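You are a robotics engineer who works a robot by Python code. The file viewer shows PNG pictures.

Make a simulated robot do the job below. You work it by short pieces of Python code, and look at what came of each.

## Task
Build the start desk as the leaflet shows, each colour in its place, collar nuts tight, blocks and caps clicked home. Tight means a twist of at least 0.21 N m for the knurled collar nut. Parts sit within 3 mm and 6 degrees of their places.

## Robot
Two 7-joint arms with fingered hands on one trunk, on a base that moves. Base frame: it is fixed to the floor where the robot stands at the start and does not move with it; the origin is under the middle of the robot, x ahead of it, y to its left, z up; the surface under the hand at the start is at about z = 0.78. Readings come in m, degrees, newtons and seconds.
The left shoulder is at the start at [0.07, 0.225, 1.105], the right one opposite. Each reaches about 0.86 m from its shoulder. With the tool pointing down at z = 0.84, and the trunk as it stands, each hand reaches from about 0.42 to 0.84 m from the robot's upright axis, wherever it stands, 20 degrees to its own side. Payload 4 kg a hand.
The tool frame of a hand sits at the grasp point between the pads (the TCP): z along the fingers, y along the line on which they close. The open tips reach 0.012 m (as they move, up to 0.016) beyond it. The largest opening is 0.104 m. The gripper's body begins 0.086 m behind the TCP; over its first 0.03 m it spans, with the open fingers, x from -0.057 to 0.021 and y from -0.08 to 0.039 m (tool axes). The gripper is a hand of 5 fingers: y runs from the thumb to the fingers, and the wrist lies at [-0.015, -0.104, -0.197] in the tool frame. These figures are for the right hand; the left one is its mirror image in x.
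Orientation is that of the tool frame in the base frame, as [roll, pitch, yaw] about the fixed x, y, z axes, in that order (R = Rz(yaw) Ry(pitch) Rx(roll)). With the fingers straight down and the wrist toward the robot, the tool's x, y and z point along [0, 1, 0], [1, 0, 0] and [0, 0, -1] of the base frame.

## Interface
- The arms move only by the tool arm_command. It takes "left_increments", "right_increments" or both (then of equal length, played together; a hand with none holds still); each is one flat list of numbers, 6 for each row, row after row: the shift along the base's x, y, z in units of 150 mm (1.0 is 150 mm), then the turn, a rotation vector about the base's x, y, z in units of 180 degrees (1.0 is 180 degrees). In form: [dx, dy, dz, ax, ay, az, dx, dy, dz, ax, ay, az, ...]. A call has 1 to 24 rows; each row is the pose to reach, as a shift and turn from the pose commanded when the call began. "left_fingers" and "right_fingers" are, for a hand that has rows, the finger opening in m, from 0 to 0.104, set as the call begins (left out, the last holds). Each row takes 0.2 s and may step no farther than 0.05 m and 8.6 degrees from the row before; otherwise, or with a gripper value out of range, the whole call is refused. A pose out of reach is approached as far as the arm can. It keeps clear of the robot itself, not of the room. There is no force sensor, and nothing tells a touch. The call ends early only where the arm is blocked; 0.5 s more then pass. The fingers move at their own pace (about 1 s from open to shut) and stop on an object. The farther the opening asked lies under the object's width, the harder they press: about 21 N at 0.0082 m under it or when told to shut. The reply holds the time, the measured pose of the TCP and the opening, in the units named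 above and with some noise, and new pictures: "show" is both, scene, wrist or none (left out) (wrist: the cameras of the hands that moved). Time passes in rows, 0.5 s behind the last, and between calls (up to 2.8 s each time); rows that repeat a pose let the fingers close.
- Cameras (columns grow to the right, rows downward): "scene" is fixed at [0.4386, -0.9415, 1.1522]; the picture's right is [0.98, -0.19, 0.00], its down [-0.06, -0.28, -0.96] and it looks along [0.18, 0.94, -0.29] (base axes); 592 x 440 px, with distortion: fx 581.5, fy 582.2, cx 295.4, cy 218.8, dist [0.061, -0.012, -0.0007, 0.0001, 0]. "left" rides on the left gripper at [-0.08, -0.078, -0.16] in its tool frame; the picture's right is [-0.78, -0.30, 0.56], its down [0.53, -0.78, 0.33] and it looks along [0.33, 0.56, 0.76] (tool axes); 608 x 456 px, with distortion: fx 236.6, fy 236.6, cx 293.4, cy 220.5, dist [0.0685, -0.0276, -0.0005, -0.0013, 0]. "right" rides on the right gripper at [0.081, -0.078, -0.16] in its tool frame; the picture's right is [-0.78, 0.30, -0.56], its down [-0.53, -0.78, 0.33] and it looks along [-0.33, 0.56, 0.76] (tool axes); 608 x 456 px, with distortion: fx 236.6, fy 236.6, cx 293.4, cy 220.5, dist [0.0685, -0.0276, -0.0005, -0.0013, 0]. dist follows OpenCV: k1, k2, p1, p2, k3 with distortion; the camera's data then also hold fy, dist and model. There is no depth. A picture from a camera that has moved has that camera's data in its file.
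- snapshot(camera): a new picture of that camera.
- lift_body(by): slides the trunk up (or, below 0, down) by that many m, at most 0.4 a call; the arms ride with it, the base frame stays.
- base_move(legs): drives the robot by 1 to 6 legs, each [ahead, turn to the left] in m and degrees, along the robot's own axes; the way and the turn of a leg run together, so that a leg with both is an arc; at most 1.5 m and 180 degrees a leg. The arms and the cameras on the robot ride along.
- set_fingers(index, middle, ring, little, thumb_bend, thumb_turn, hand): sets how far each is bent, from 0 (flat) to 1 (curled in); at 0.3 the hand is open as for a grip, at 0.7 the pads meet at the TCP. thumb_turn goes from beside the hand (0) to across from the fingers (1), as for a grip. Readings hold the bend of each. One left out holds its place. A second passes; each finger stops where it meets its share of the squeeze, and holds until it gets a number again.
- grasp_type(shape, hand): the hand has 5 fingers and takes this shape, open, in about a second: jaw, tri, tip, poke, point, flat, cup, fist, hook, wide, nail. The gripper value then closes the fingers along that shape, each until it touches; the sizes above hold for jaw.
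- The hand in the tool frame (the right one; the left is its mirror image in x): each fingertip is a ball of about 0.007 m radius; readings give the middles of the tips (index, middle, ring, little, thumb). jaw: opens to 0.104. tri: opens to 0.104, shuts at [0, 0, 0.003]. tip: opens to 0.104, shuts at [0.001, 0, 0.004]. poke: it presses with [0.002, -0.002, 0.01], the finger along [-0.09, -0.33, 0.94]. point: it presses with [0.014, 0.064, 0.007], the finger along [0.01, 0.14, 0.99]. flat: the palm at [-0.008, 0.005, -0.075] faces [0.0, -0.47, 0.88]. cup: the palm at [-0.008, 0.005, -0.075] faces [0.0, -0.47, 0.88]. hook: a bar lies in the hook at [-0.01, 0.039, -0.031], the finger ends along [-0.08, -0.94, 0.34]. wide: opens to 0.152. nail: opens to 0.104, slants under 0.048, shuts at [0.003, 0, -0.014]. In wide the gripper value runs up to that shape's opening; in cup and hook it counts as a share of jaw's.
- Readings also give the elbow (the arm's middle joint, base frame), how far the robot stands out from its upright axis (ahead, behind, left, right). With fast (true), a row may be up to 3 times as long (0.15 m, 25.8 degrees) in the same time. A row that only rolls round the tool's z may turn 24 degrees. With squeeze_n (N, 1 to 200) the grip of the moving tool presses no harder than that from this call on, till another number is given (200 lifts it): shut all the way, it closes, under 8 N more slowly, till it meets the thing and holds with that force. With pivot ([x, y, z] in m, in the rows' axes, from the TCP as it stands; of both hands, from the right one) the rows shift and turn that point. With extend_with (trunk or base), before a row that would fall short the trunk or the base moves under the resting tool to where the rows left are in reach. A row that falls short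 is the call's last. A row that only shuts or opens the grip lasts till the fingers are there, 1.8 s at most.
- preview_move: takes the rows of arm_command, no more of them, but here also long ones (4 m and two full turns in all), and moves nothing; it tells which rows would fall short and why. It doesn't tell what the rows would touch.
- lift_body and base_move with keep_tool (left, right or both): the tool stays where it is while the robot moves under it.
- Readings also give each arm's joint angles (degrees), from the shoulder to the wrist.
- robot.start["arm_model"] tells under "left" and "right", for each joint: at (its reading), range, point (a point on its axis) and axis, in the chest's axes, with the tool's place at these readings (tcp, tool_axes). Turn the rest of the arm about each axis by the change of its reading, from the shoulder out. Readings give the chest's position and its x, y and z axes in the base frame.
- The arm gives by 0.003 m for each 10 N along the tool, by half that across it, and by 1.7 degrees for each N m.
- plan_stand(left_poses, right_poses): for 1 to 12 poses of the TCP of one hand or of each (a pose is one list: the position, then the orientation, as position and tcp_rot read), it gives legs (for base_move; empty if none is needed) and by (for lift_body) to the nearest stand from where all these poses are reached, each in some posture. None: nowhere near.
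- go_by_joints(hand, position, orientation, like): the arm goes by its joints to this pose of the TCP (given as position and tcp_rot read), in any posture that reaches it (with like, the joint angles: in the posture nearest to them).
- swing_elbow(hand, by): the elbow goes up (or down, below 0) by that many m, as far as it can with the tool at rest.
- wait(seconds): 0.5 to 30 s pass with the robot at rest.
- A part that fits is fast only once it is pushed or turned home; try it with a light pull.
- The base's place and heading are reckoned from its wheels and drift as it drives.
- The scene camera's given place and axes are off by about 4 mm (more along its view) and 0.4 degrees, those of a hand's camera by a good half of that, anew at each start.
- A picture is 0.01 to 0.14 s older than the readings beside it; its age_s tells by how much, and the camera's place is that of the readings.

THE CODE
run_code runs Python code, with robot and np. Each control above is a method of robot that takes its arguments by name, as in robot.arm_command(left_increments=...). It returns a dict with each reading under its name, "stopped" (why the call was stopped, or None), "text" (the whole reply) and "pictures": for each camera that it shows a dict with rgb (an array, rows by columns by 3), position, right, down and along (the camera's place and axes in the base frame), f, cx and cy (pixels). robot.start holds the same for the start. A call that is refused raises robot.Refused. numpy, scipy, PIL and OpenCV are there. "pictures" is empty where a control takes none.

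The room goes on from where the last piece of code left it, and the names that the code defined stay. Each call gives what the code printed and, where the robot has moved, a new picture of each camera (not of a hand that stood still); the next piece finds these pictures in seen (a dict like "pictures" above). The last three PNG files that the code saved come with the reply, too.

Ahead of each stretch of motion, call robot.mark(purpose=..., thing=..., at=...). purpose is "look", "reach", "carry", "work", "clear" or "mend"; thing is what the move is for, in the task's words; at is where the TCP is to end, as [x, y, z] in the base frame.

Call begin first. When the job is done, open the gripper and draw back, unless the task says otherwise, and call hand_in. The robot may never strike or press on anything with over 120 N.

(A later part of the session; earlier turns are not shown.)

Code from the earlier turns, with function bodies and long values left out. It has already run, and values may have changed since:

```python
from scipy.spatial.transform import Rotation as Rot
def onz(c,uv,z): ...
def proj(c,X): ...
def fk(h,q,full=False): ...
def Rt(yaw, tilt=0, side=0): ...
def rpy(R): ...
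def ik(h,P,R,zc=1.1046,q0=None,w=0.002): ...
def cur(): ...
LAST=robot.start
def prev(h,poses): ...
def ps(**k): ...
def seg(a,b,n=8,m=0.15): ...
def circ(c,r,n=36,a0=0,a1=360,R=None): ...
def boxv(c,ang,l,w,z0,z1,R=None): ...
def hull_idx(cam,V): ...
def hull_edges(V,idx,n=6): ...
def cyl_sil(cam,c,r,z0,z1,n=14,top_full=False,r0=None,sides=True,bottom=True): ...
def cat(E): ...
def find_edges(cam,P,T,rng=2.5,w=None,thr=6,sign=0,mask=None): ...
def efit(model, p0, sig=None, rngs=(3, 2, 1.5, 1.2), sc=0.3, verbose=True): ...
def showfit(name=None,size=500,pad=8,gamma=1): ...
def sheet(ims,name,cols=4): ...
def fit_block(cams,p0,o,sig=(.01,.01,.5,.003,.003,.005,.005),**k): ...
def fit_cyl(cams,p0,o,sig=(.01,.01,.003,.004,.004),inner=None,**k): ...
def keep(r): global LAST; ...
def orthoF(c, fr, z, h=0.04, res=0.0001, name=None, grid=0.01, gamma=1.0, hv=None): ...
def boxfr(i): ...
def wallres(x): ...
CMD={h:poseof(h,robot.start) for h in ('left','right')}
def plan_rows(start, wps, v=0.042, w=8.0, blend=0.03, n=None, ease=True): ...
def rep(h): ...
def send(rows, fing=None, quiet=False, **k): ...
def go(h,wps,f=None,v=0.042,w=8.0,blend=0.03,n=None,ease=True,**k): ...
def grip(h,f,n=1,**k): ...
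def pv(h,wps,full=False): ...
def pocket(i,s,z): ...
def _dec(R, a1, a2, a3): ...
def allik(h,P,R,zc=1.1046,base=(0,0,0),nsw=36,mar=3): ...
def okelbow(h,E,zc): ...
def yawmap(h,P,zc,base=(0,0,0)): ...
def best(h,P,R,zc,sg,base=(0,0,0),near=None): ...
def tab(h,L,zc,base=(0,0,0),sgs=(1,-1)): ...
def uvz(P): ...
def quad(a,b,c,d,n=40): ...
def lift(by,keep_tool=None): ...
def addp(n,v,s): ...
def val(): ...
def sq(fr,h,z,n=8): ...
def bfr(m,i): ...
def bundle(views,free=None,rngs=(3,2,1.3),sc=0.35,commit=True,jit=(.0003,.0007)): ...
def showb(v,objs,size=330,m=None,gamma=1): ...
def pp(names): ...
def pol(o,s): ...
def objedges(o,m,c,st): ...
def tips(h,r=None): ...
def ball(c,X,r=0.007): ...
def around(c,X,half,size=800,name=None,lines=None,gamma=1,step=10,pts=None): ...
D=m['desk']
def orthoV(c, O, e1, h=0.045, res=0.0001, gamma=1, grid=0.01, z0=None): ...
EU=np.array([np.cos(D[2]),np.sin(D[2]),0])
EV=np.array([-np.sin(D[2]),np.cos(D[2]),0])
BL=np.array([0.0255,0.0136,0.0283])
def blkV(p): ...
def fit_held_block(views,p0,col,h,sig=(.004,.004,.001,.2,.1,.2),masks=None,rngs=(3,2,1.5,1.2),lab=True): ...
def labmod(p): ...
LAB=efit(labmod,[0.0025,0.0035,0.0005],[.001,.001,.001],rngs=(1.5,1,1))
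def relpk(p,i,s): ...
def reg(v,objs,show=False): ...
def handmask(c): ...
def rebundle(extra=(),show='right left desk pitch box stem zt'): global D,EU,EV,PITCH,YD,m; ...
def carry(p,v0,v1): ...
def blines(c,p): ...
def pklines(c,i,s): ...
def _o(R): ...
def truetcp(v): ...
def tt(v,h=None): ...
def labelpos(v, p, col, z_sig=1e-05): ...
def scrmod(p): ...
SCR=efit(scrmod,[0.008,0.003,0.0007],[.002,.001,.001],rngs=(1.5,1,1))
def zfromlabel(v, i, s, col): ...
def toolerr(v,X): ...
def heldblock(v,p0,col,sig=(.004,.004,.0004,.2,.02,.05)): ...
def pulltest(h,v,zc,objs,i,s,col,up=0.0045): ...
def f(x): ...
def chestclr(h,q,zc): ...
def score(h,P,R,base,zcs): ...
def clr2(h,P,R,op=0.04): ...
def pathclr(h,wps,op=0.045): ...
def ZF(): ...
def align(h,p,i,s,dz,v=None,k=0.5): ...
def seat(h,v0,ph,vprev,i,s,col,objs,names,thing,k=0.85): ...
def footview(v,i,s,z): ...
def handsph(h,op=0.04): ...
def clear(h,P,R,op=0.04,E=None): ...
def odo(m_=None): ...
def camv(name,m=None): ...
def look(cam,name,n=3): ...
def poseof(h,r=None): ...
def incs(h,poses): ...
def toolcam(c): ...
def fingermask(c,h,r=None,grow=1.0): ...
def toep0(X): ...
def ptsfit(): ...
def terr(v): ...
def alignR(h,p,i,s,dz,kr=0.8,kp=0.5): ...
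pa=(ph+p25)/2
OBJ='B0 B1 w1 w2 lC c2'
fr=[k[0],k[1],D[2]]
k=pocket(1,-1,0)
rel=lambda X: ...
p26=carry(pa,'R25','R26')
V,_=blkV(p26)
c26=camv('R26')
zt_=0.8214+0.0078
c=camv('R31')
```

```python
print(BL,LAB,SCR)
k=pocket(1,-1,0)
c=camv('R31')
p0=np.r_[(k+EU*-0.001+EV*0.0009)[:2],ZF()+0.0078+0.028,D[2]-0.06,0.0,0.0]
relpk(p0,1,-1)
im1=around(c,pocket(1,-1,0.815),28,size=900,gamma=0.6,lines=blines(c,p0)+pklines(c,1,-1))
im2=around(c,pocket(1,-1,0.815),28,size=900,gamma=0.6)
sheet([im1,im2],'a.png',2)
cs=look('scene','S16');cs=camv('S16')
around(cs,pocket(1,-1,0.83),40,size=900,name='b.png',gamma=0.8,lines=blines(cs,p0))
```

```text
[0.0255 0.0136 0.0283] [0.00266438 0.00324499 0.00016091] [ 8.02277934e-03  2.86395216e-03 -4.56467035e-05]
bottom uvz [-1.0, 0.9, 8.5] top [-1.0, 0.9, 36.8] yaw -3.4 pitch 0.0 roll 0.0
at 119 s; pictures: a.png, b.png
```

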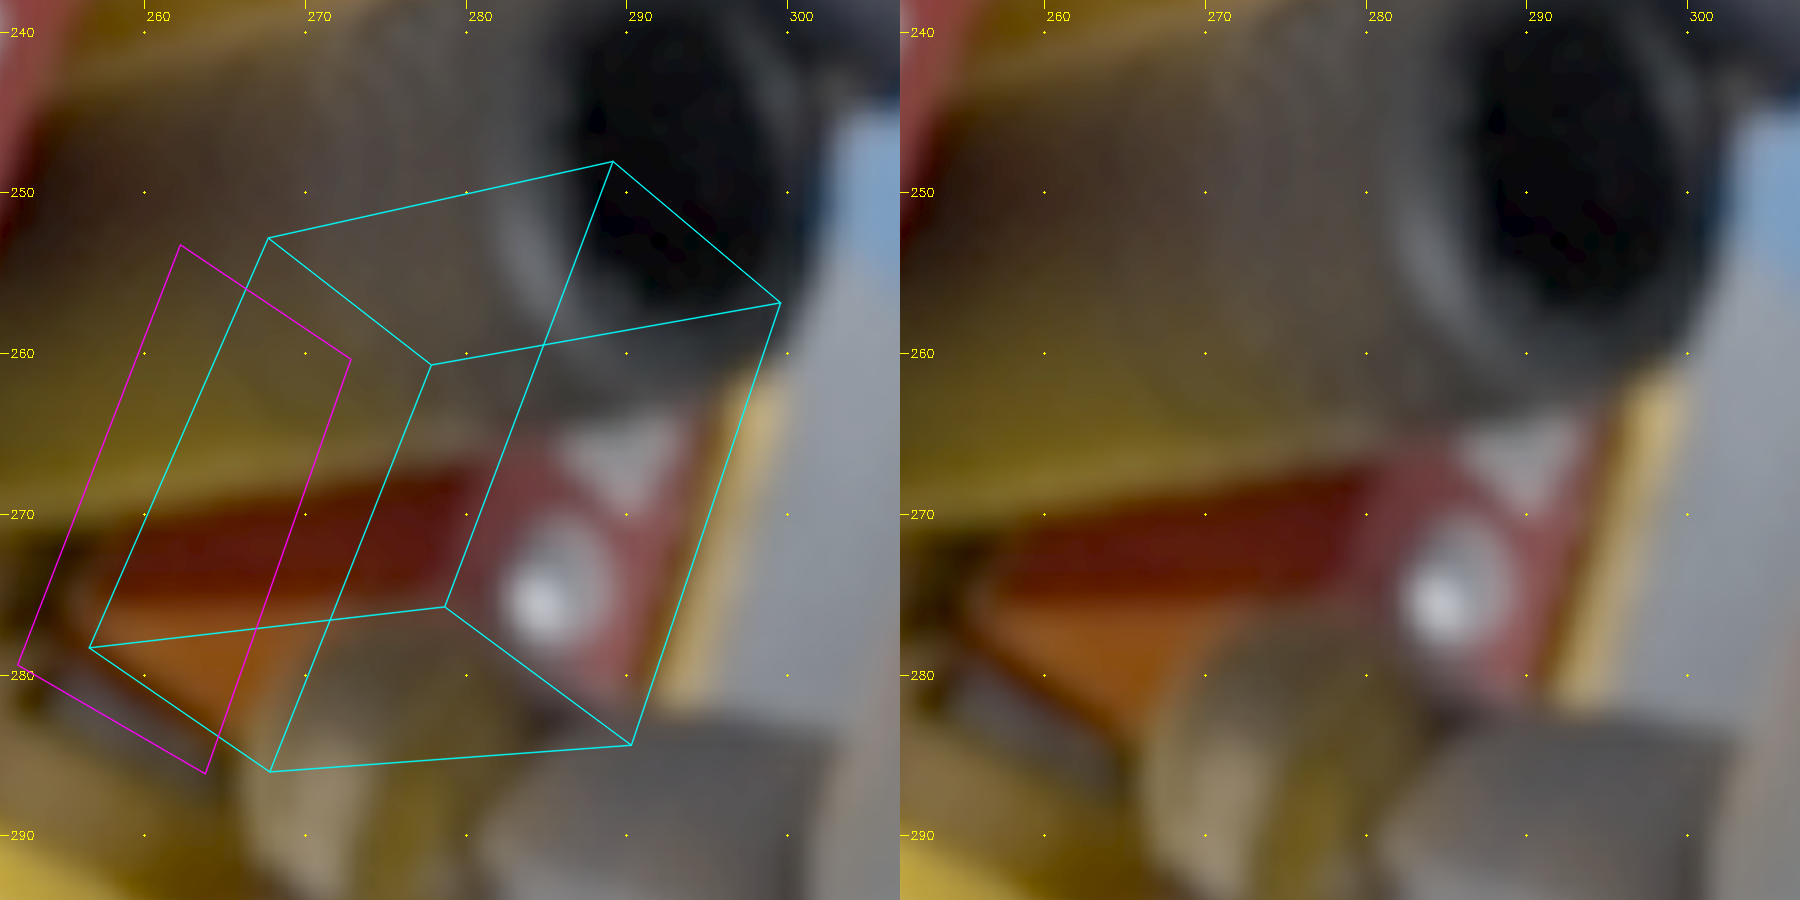

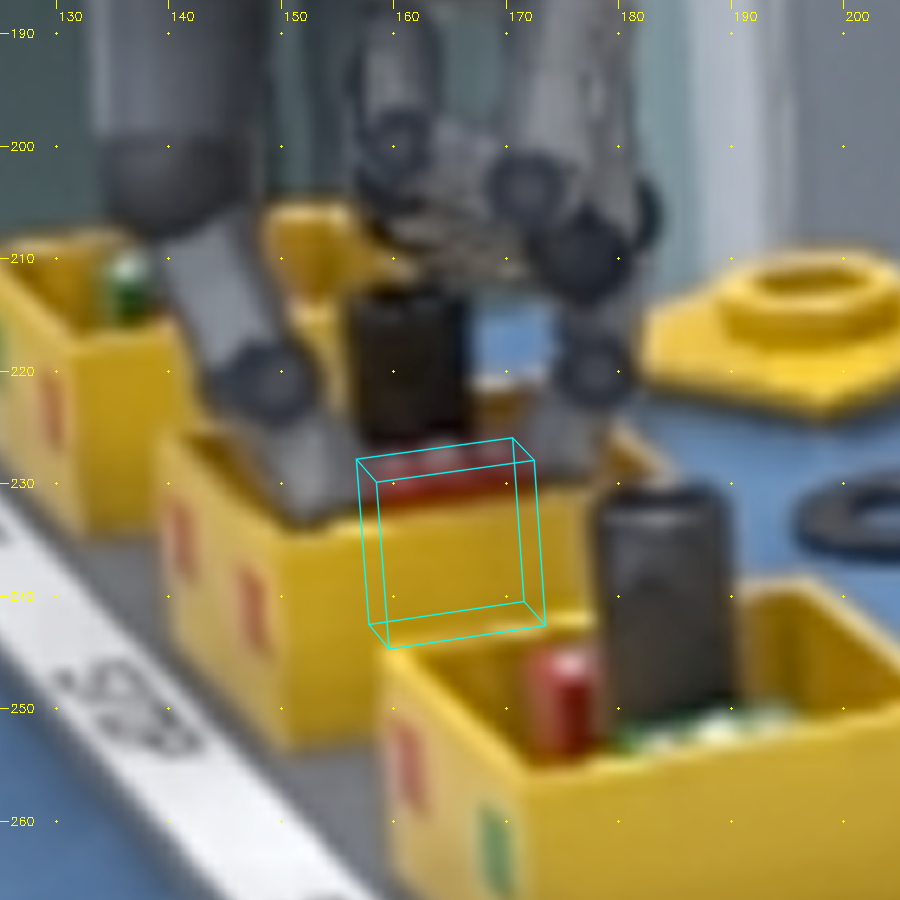

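```python
def edge3(p,a,b,t0,t1,n=6):
    R=Rot.from_euler('ZYX',p[3:6]).as_matrix();A=p[:3]+R@np.array(a);B=p[:3]+R@np.array(b)
    t=np.linspace(t0,t1,n)[:,None];return A+(B-A)*t,np.tile((B-A)/np.linalg.norm(B-A),(n,1))
a,b,hh=BL[0]/2,BL[1]/2,BL[2]
def mod(p):
    R=Rot.from_euler('ZYX',p[3:6]).as_matrix()
    o=[]
    o.append((c,edge3(p,(-a,b,-hh),(a,b,-hh),0.05,0.2,3),dict(w=[1,-1,0],thr=2)))      # foot left edge
    o.append((c,edge3(p,(-a,b,-hh),(-a,-b,-hh),0.15,0.75,6),dict(w=[1,0,-.5],thr=3)))    # foot near edge
    o.append((c,edge3(p,(-a,b,-hh),(-a,b,0),0.15,0.65,8),dict(w=[.3,1,0],thr=3)))       # near-left upright
    o.append((c,edge3(p,(-a,b,0),(a,b,0),0.05,0.27,4),dict(w=[0,.5,.5],thr=2)))         # top left edge
    o.append((c,edge3(p,(-a,-b,0),(a,-b,0),0.15,0.68,8),dict(w=[0,0,1],thr=3)))         # top right edge
    o.append((c,circ(p[:3]+R@[-SCR[0],0,SCR[2]],SCR[1],14,R=R),dict(w=[0,.5,.5],sign=1,thr=8)))
    o.append((c,edge3(p,(-LAB[0],LAB[1],LAB[2]),(-LAB[0],-LAB[1],LAB[2]),0.35,0.8,3),dict(w=[0,.5,.5],thr=8)))
    o.append((c,edge3(p,(-LAB[0],-LAB[1],LAB[2]),(LAB[0],-LAB[1],LAB[2]),0.2,0.7,3),dict(w=[0,.5,.5],thr=8)))
    return o
for sz in (0.0003,0.001):
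    q=efit(mod,p0+[0,0,0,0,0,0.04],(.004,.004,sz,.2,.05,.2),rngs=(2,1.5,1.2,1.0));relpk(q,1,-1)
im1=around(c,pocket(1,-1,0.815),28,size=900,gamma=0.6,lines=blines(c,q)+pklines(c,1,-1))
sheet([im1,showfit(size=900,gamma=0.6)],'a.png',2)
```

```text
fit [0.3889, 0.1028, 0.8289, 0.2193, -0.0229, 0.0298] sd [0.0002, 0.0002, 0.0003, 0.013, 0.0063, 0.0081] n 47 mad 0.23
bottom uvz [-0.4, 1.9, 8.6] top [-1.1, 1.2, 36.9] yaw -6.2 pitch -1.3 roll 1.7
fit [0.3884, 0.1032, 0.8297, 0.2174, -0.0258, 0.0261] sd [0.0006, 0.0005, 0.0008, 0.0129, 0.0072, 0.0084] n 47 mad 0.25
bottom uvz [-0.7, 2.4, 9.4] top [-1.5, 1.8, 37.7] yaw -6.3 pitch -1.5 roll 1.5
at 119 s; pictures: a.png
```

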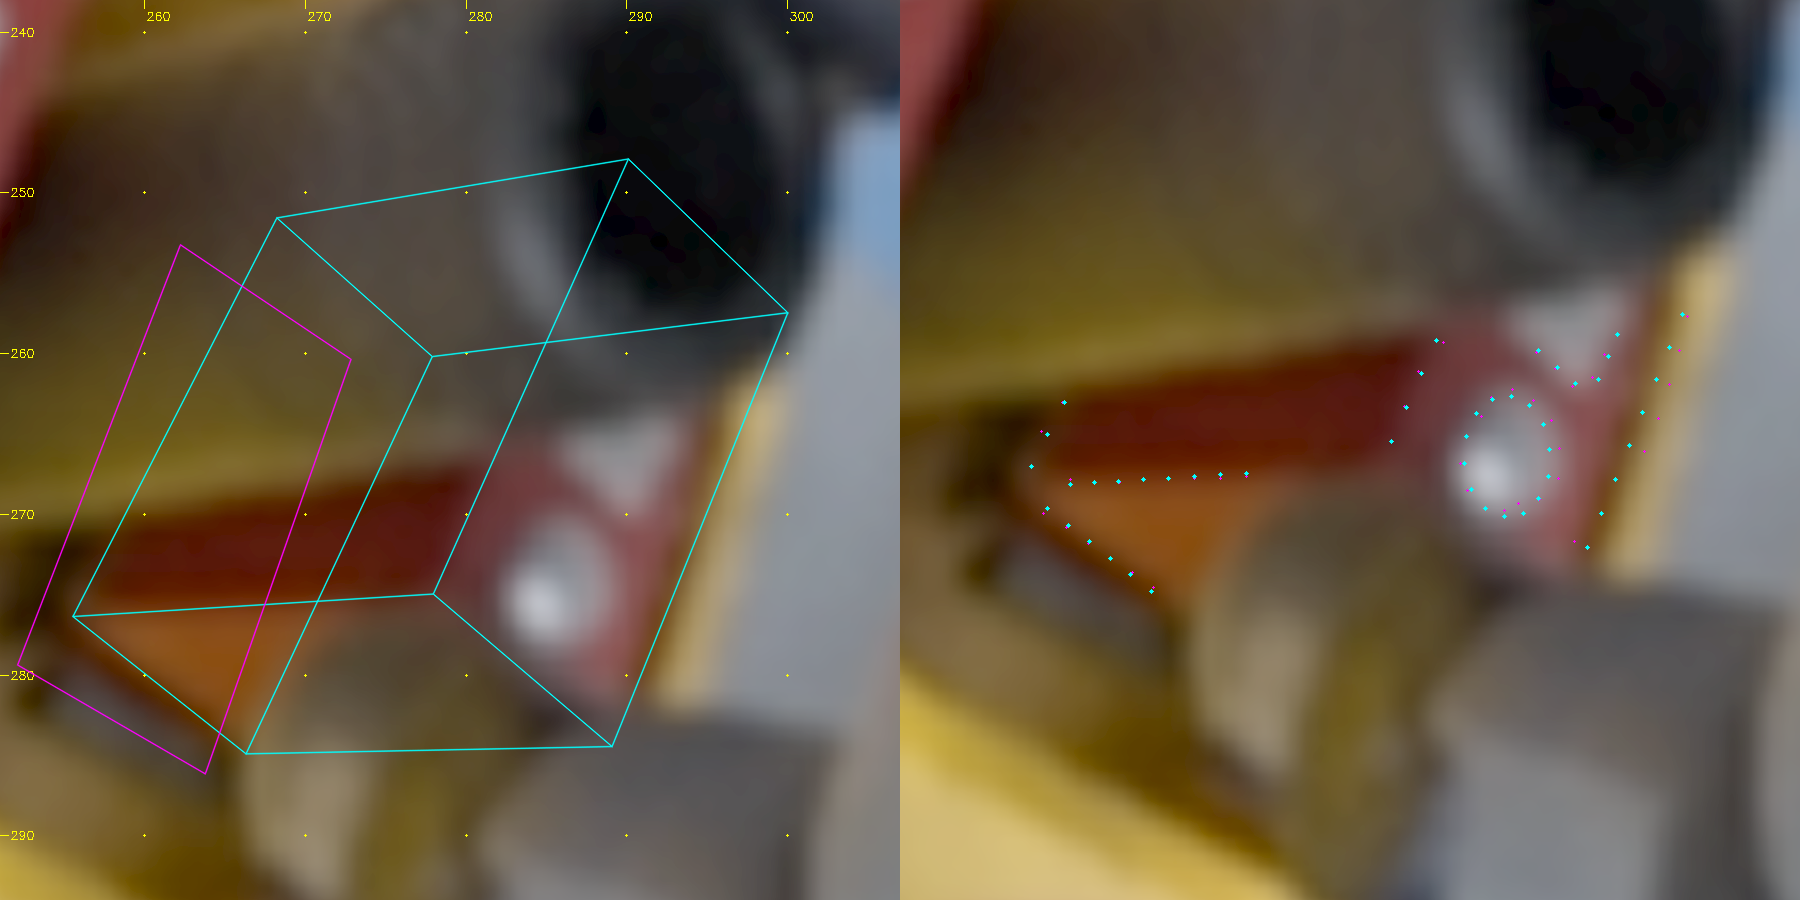

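```python
def modb(c,parts='fl fn up tl tr sc ln lr',ft=(0.15,0.75),tr=(0.15,0.68),tl=(0.05,0.27)):
    parts=parts.split()
    def mod(p):
        R=Rot.from_euler('ZYX',p[3:6]).as_matrix()
        o={}
        o['fl']=(c,edge3(p,(-a,b,-hh),(a,b,-hh),0.05,0.2,3),dict(w=[1,-1,0],thr=2))
        o['fn']=(c,edge3(p,(-a,b,-hh),(-a,-b,-hh),*ft,6),dict(w=[1,0,-.5],thr=3,sign=0))
        o['up']=(c,edge3(p,(-a,b,-hh),(-a,b,0),0.15,0.65,8),dict(w=[.3,1,0],thr=3))
        o['tl']=(c,edge3(p,(-a,b,0),(a,b,0),*tl,4),dict(w=[0,.5,.5],thr=2))
        o['tr']=(c,edge3(p,(-a,-b,0),(a,-b,0),*tr,8),dict(w=[0,-1,1],thr=3))
        o['sc']=(c,circ(p[:3]+R@[-SCR[0],0,SCR[2]],SCR[1],14,R=R),dict(w=[0,.5,.5],sign=1,thr=8))
        o['ln']=(c,edge3(p,(-LAB[0],LAB[1],LAB[2]),(-LAB[0],-LAB[1],LAB[2]),0.35,0.8,3),dict(w=[0,.5,.5],thr=8))
        o['lr']=(c,edge3(p,(-LAB[0],-LAB[1],LAB[2]),(LAB[0],-LAB[1],LAB[2]),0.2,0.7,3),dict(w=[0,.5,.5],thr=8))
        return [o[k] for k in parts]
    return mod
for sz in (0.001,0.0003):
    q=efit(modb(c),p0+[0,0,0,0,0,0.04],(.004,.004,sz,.2,.05,.2),rngs=(2,1.5,1.2,1.0));relpk(q,1,-1)
im1=around(c,pocket(1,-1,0.815),28,size=900,gamma=0.6,lines=blines(c,q)+pklines(c,1,-1))
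sheet([im1,showfit(size=900,gamma=0.6)],'a.png',2)
```

```text
fit [0.3889, 0.1032, 0.829, 0.251, -0.0208, 0.0381] sd [0.0005, 0.0005, 0.0008, 0.0121, 0.0068, 0.0085] n 49 mad 0.22
bottom uvz [-0.4, 2.6, 8.8] top [-1.0, 1.6, 37.0] yaw -4.4 pitch -1.2 roll 2.2
fit [0.389, 0.1031, 0.8288, 0.2505, -0.0201, 0.0388] sd [0.0002, 0.0002, 0.0003, 0.0116, 0.0061, 0.008] n 49 mad 0.21
bottom uvz [-0.3, 2.5, 8.5] top [-0.9, 1.4, 36.8] yaw -4.4 pitch -1.1 roll 2.2
at 119 s; pictures: a.png
```

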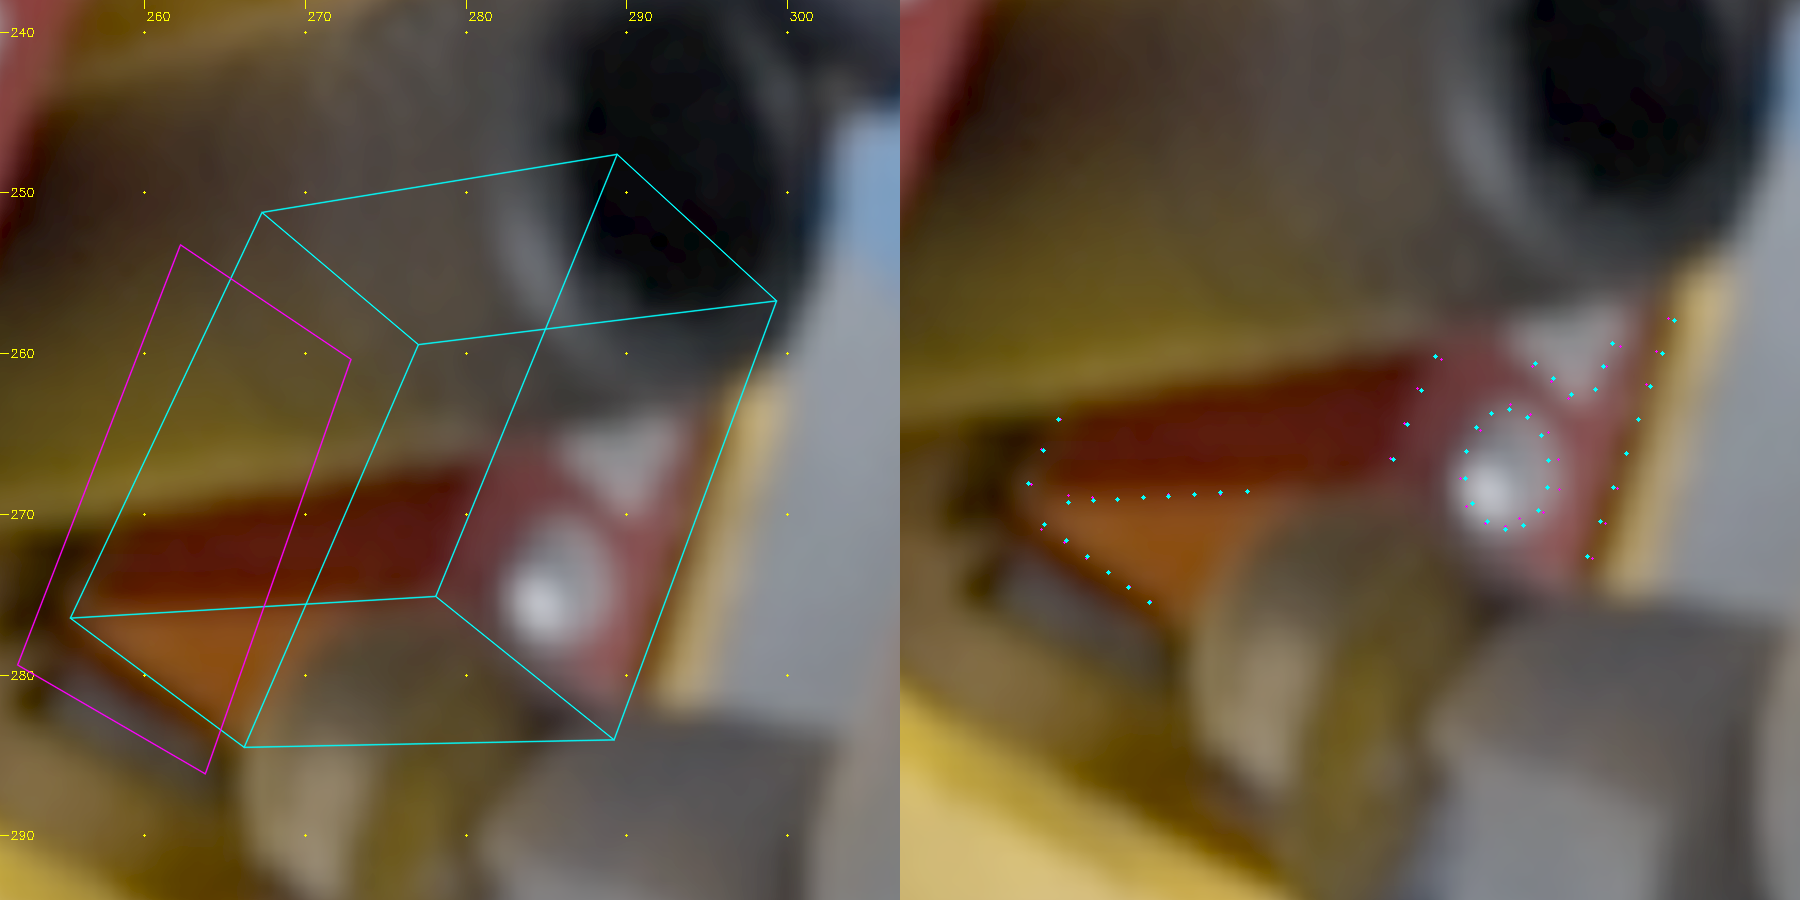

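```python
q31=q.copy()
P,R=alignR('right',q31,1,-1,0.0066,kr=0.7,kp=0.5)
print(P,rpy(R),(P-CMD['right'][0])*1000)
robot.mark(purpose='mend',thing='red block',at=P.tolist())
go('right',[(P,R)],n=2)
look('right','R32');reg('R32',OBJ);tt('R32')
c=camv('R32');pn=carry(q31,'R31','R32');relpk(pn,1,-1)
q=efit(modb(c),pn,(.004,.004,.0003,.2,.05,.2),rngs=(2,1.5,1.2,1.0));relpk(q,1,-1)
im1=around(c,pocket(1,-1,0.815),28,size=900,gamma=0.6,lines=blines(c,q)+pklines(c,1,-1))
sheet([im1,showfit(size=900,gamma=0.6)],'a.png',2)
```

```text
[0.38837401 0.10028618 0.82943722] [179.99282526  12.35285028 111.04813359] [ 1.29741431 -1.55457144 -0.89763887]
right t=119.4 P [0.3886051548200356, 0.10148037229263548, 0.8274] rpy [-179.9, 12.1, 111.5] err mm [0.2, 1.2, -2.0] deg [0.2, 0.2, -0.2] open 0.0221 q [20, 14, -92, 93, -18, -90, 88] chest 1.409
R32 jit [0.4, -0.4, -1.0, -3.3, 0.5, 4.7] {'B0': 0.15, 'B1': 0.13, 'w1': 0.08, 'w2': 0.26, 'lC': 0.1, 'c2': 0.5}
R32 true TCP [0.3886, 0.1018, 0.8294] minus cmd uvz mm [0.7, 1.4, -0.1] rot [0.23, 0.11, -0.5]
bottom uvz [0.1, 0.4, 8.3] top [-0.2, -0.1, 36.6] yaw -0.4 pitch -0.6 roll 1.1
fit [0.3902, 0.1024, 0.8286, 0.4436, 0.0083, 0.093] sd [0.0002, 0.0002, 0.0003, 0.0121, 0.0059, 0.0129] n 41 mad 0.12
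bottom uvz [-0.6, 2.9, 8.4] top [-0.0, 0.3, 36.6] yaw 6.7 pitch 0.5 roll 5.3
at 119 s; pictures: scene, right, a.png
```

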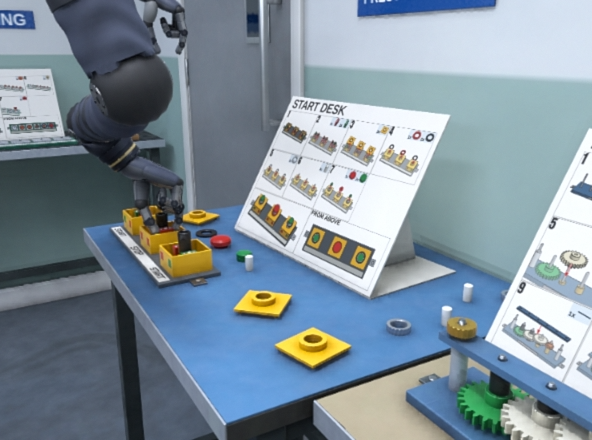

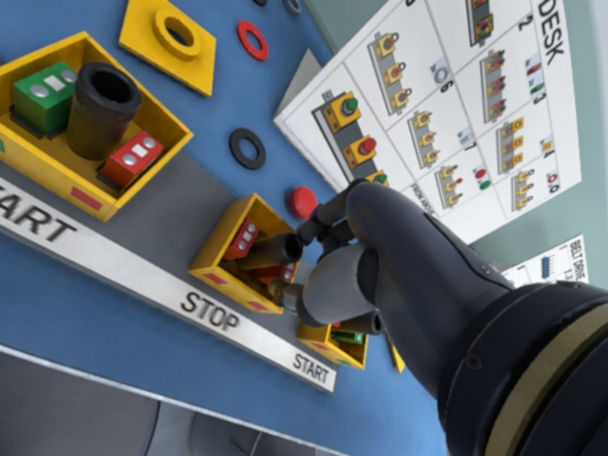

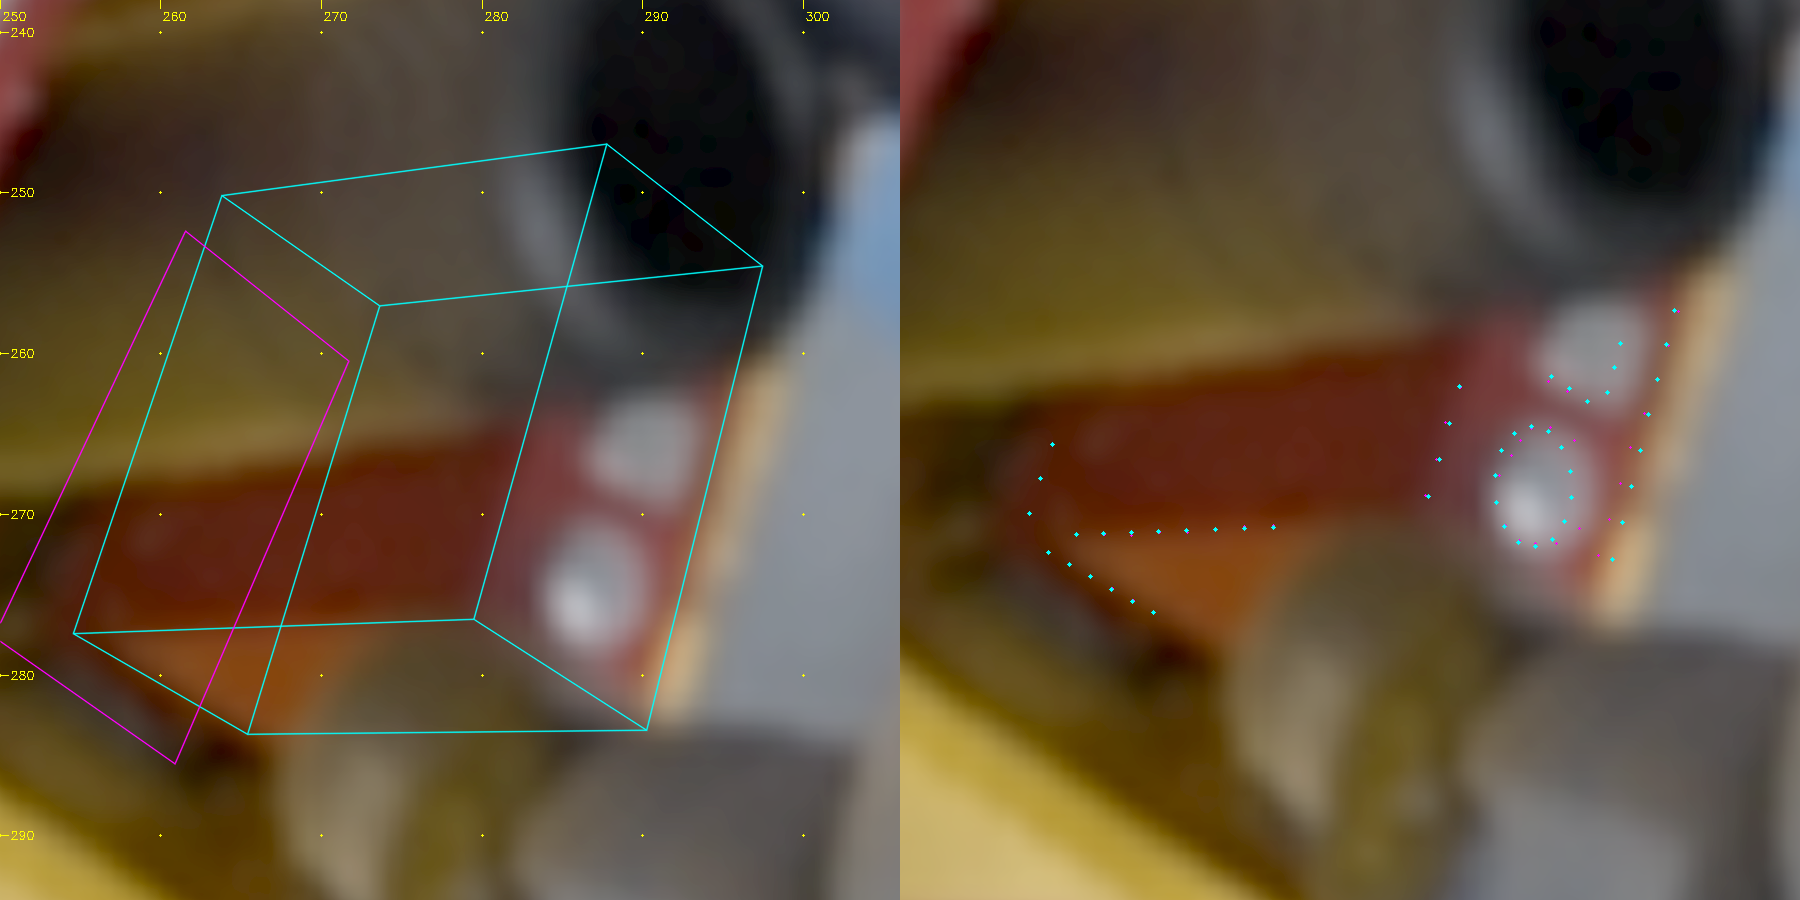

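```python
ims=[]
for i in range(6):
    r=robot.snapshot(camera='right');cc=r['pictures']['right'];cc2=dict(c,rgb=cc['rgb'])
    print(r['text'][:60].replace('\n',' '),cc.get('age_s'))
    ims.append(around(cc2,pocket(1,-1,0.815),40,size=600,gamma=0.6))
sheet(ims,'a.png',3)
print({k:v for k,v in LAST.items() if 'right' in k})
```

```text
taken 0.115
taken 0.115
taken 0.115
taken 0.115
taken 0.115
taken 0.115
{'right_position': [0.3891, 0.1045, 0.8274], 'right_tcp_rot': [-179.9, 12.1, 111.5], 'right_opening': 0.0221, 'right_shape': 'tip', 'right_bend': [0.61, 1.0, 1.0, 1.0, 0.63, 1.0], 'right_fingertips': [[0.0001, 0.0186, 0.0045], [-0.0094, -0.0023, -0.0589], [-0.0255, -0.0035, -0.066], [-0.0374, -0.0057, -0.0712], [0.0014, -0.0164, 0.0028]], 'right_joint angles': [19.5, 13.7, -91.6, 92.6, -17.7, -90.3, 88.4], 'right_elbow': [0.3804, -0.1936, 1.103], "right joints allow a turn about the tool's z of": [60.0, -100.0]}
at 119 s; pictures: a.png
```

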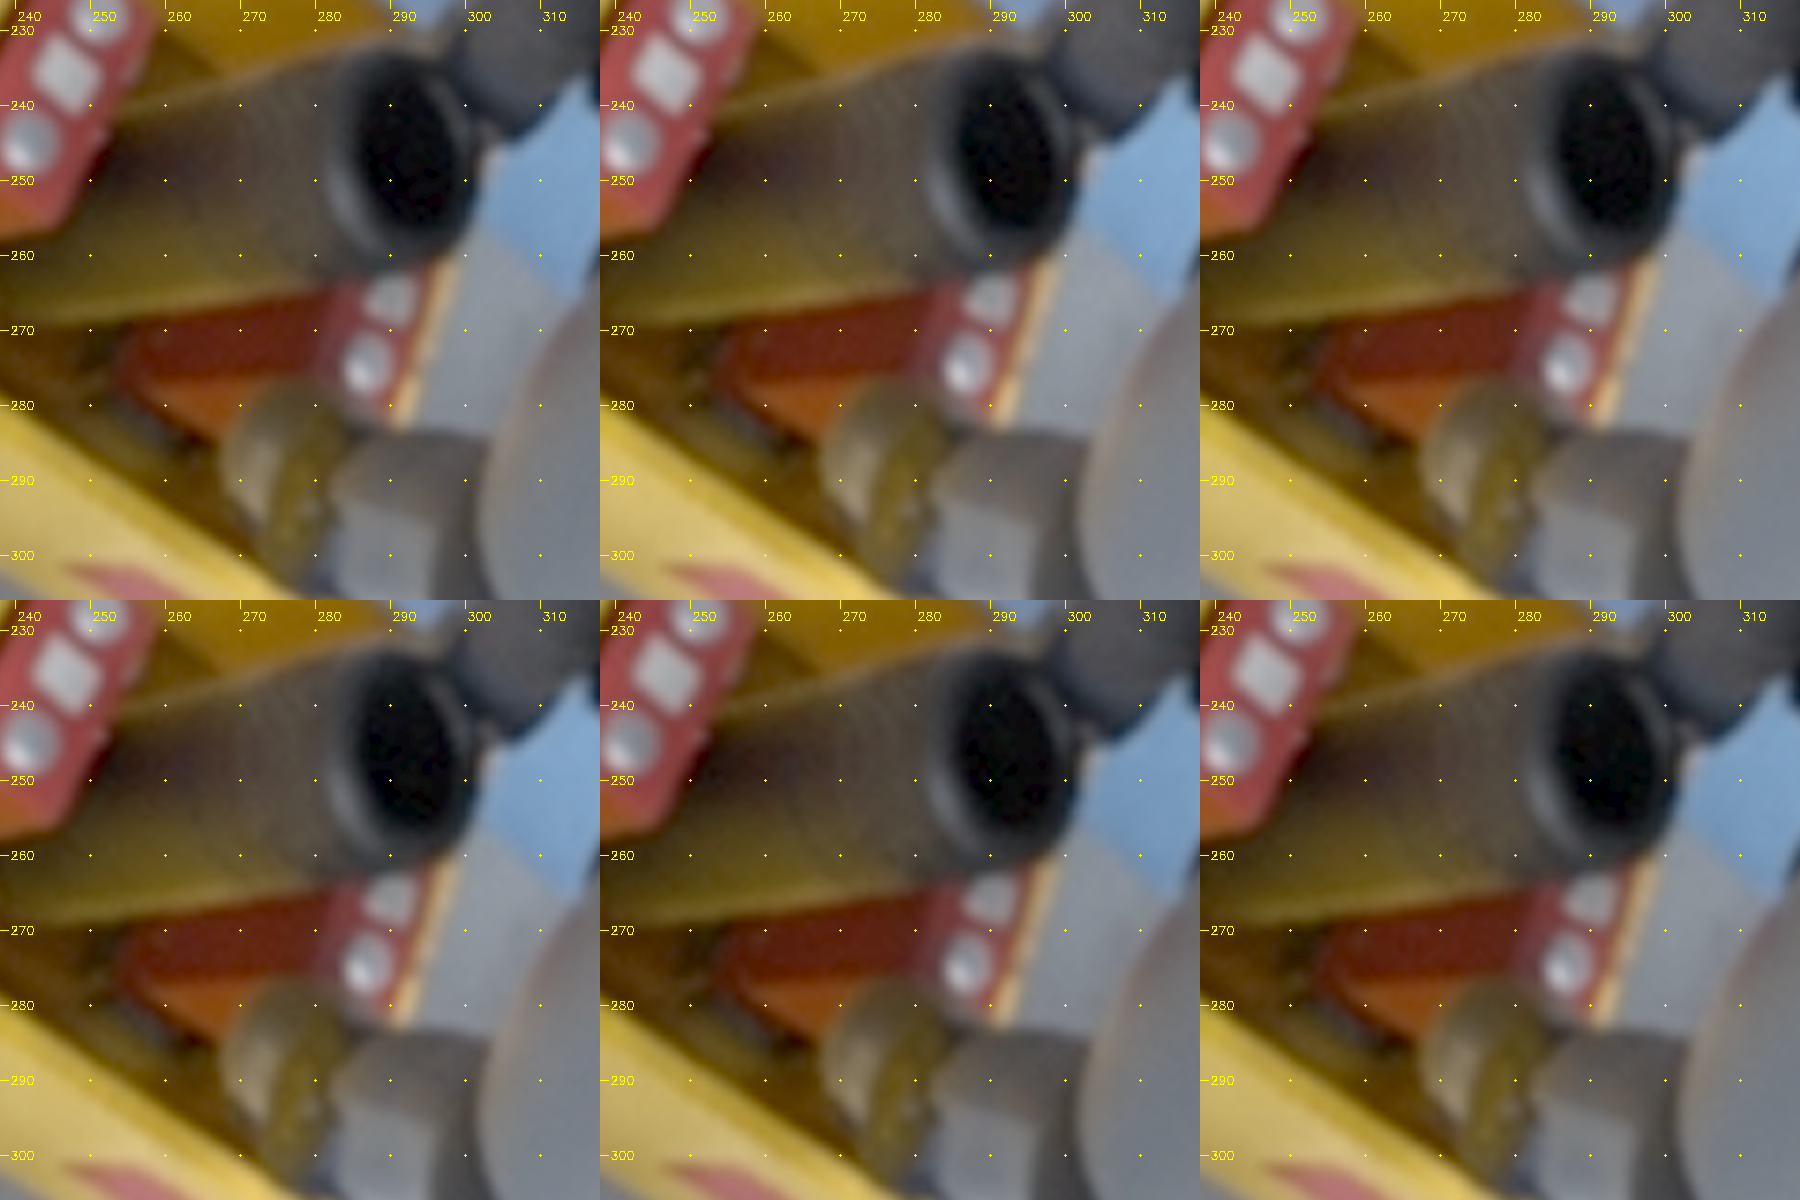

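```python
ims=[]
for i in range(3):
    r=keep(robot.wait(seconds=0.5));print(r['time'] if 'time' in r else r['text'][:30],r['right_fingertips'][0],r['right_fingertips'][4],r['right_opening'])
    cc=look('right','Rw%d'%i,1);cc2=dict(c,rgb=cc['rgb'])
    ims.append(around(cc2,pocket(1,-1,0.815),40,size=600,gamma=0.6))
sheet(ims,'a.png',3)
```

```text
t: 119.9
left_position: [0.406 [0.0001, 0.0186, 0.0045] [0.0014, -0.0164, 0.0028] 0.0221
t: 120.4
left_position: [0.406 [0.0001, 0.0186, 0.0045] [0.0005, -0.0171, 0.0024] 0.0217
t: 120.9
left_position: [0.406 [0.0001, 0.0186, 0.0045] [0.0005, -0.0171, 0.0024] 0.0217
at 121 s; pictures: scene, a.png
```

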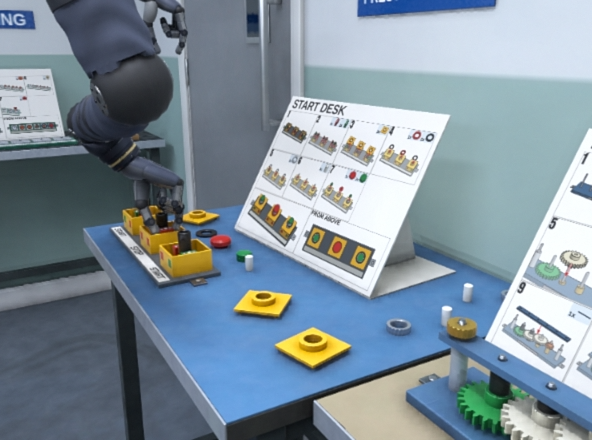

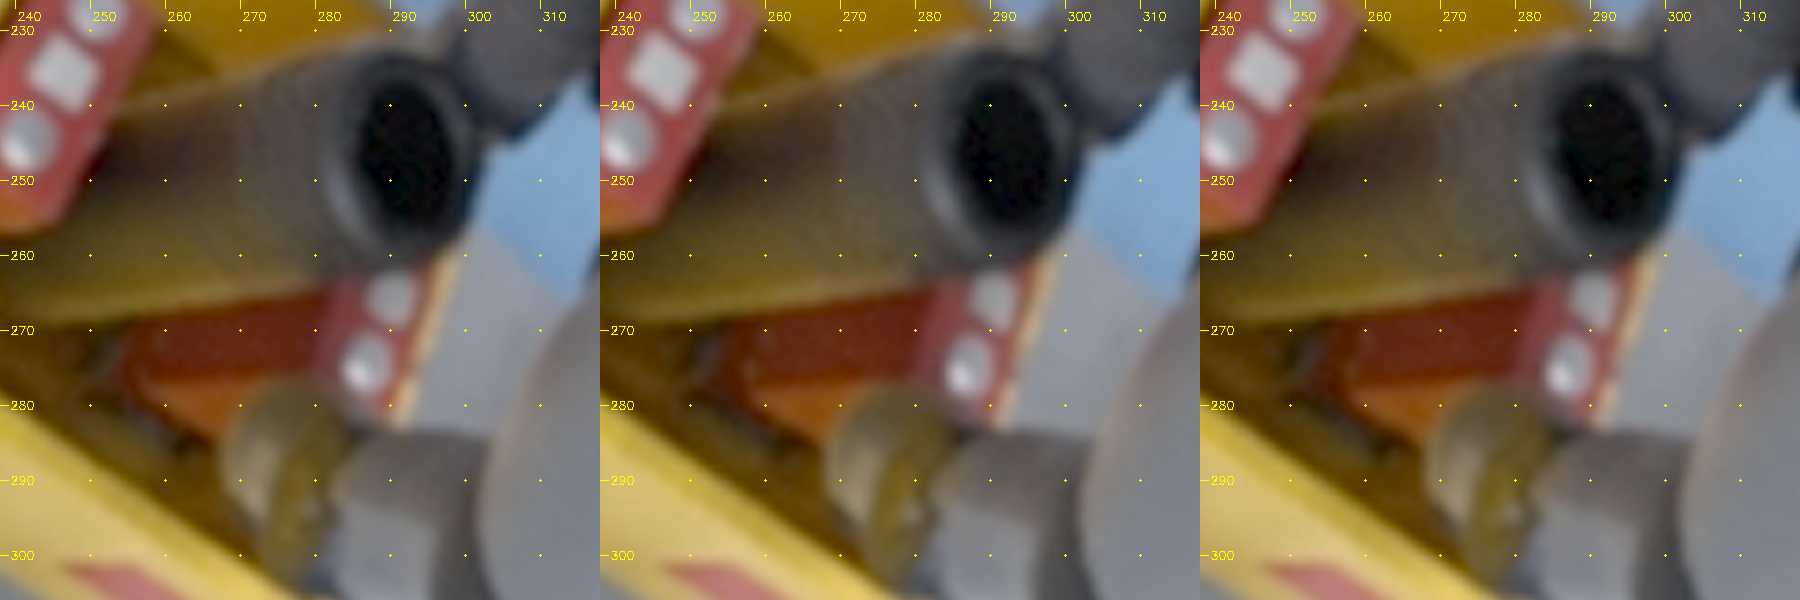

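```python
look('right','R33',4);reg('R33',OBJ);tt('R33')
c=camv('R33');pn=carry(q31,'R31','R33');relpk(pn,1,-1)
q=efit(modb(c,'fn up tl tr sc ln lr',ft=(0.25,0.75)),pn,(.004,.004,.0003,.2,.05,.2),rngs=(1.5,1.2,1.0));relpk(q,1,-1)
im0=around(c,pocket(1,-1,0.815),28,size=900,gamma=0.6)
im1=around(c,pocket(1,-1,0.815),28,size=900,gamma=0.6,lines=blines(c,pn)+pklines(c,1,-1))
im2=around(c,pocket(1,-1,0.815),28,size=900,gamma=0.6,lines=blines(c,q)+pklines(c,1,-1))
sheet([im0,im1,im2,showfit(size=900,gamma=0.6)],'a.png',2)
```

```text
R33 jit [0.5, 0.4, -0.7, -0.5, 0.1, -0.3] {'B0': 0.19, 'B1': 0.13, 'w1': 0.09, 'w2': 0.26, 'lC': 0.11, 'c2': 0.41}
R33 true TCP [0.3888, 0.1014, 0.8292] minus cmd uvz mm [0.8, 0.9, -0.3] rot [0.14, 0.14, -0.23]
bottom uvz [0.2, -0.0, 8.1] top [-0.1, -0.5, 36.4] yaw -0.2 pitch -0.5 roll 1.1
fit [0.3904, 0.1019, 0.8284, 0.471, 0.0208, 0.0906] sd [0.0002, 0.0002, 0.0003, 0.0121, 0.0057, 0.0137] n 38 mad 0.14
bottom uvz [-0.9, 2.3, 8.3] top [0.0, -0.1, 36.4] yaw 8.2 pitch 1.2 roll 5.2
at 121 s; pictures: a.png
```

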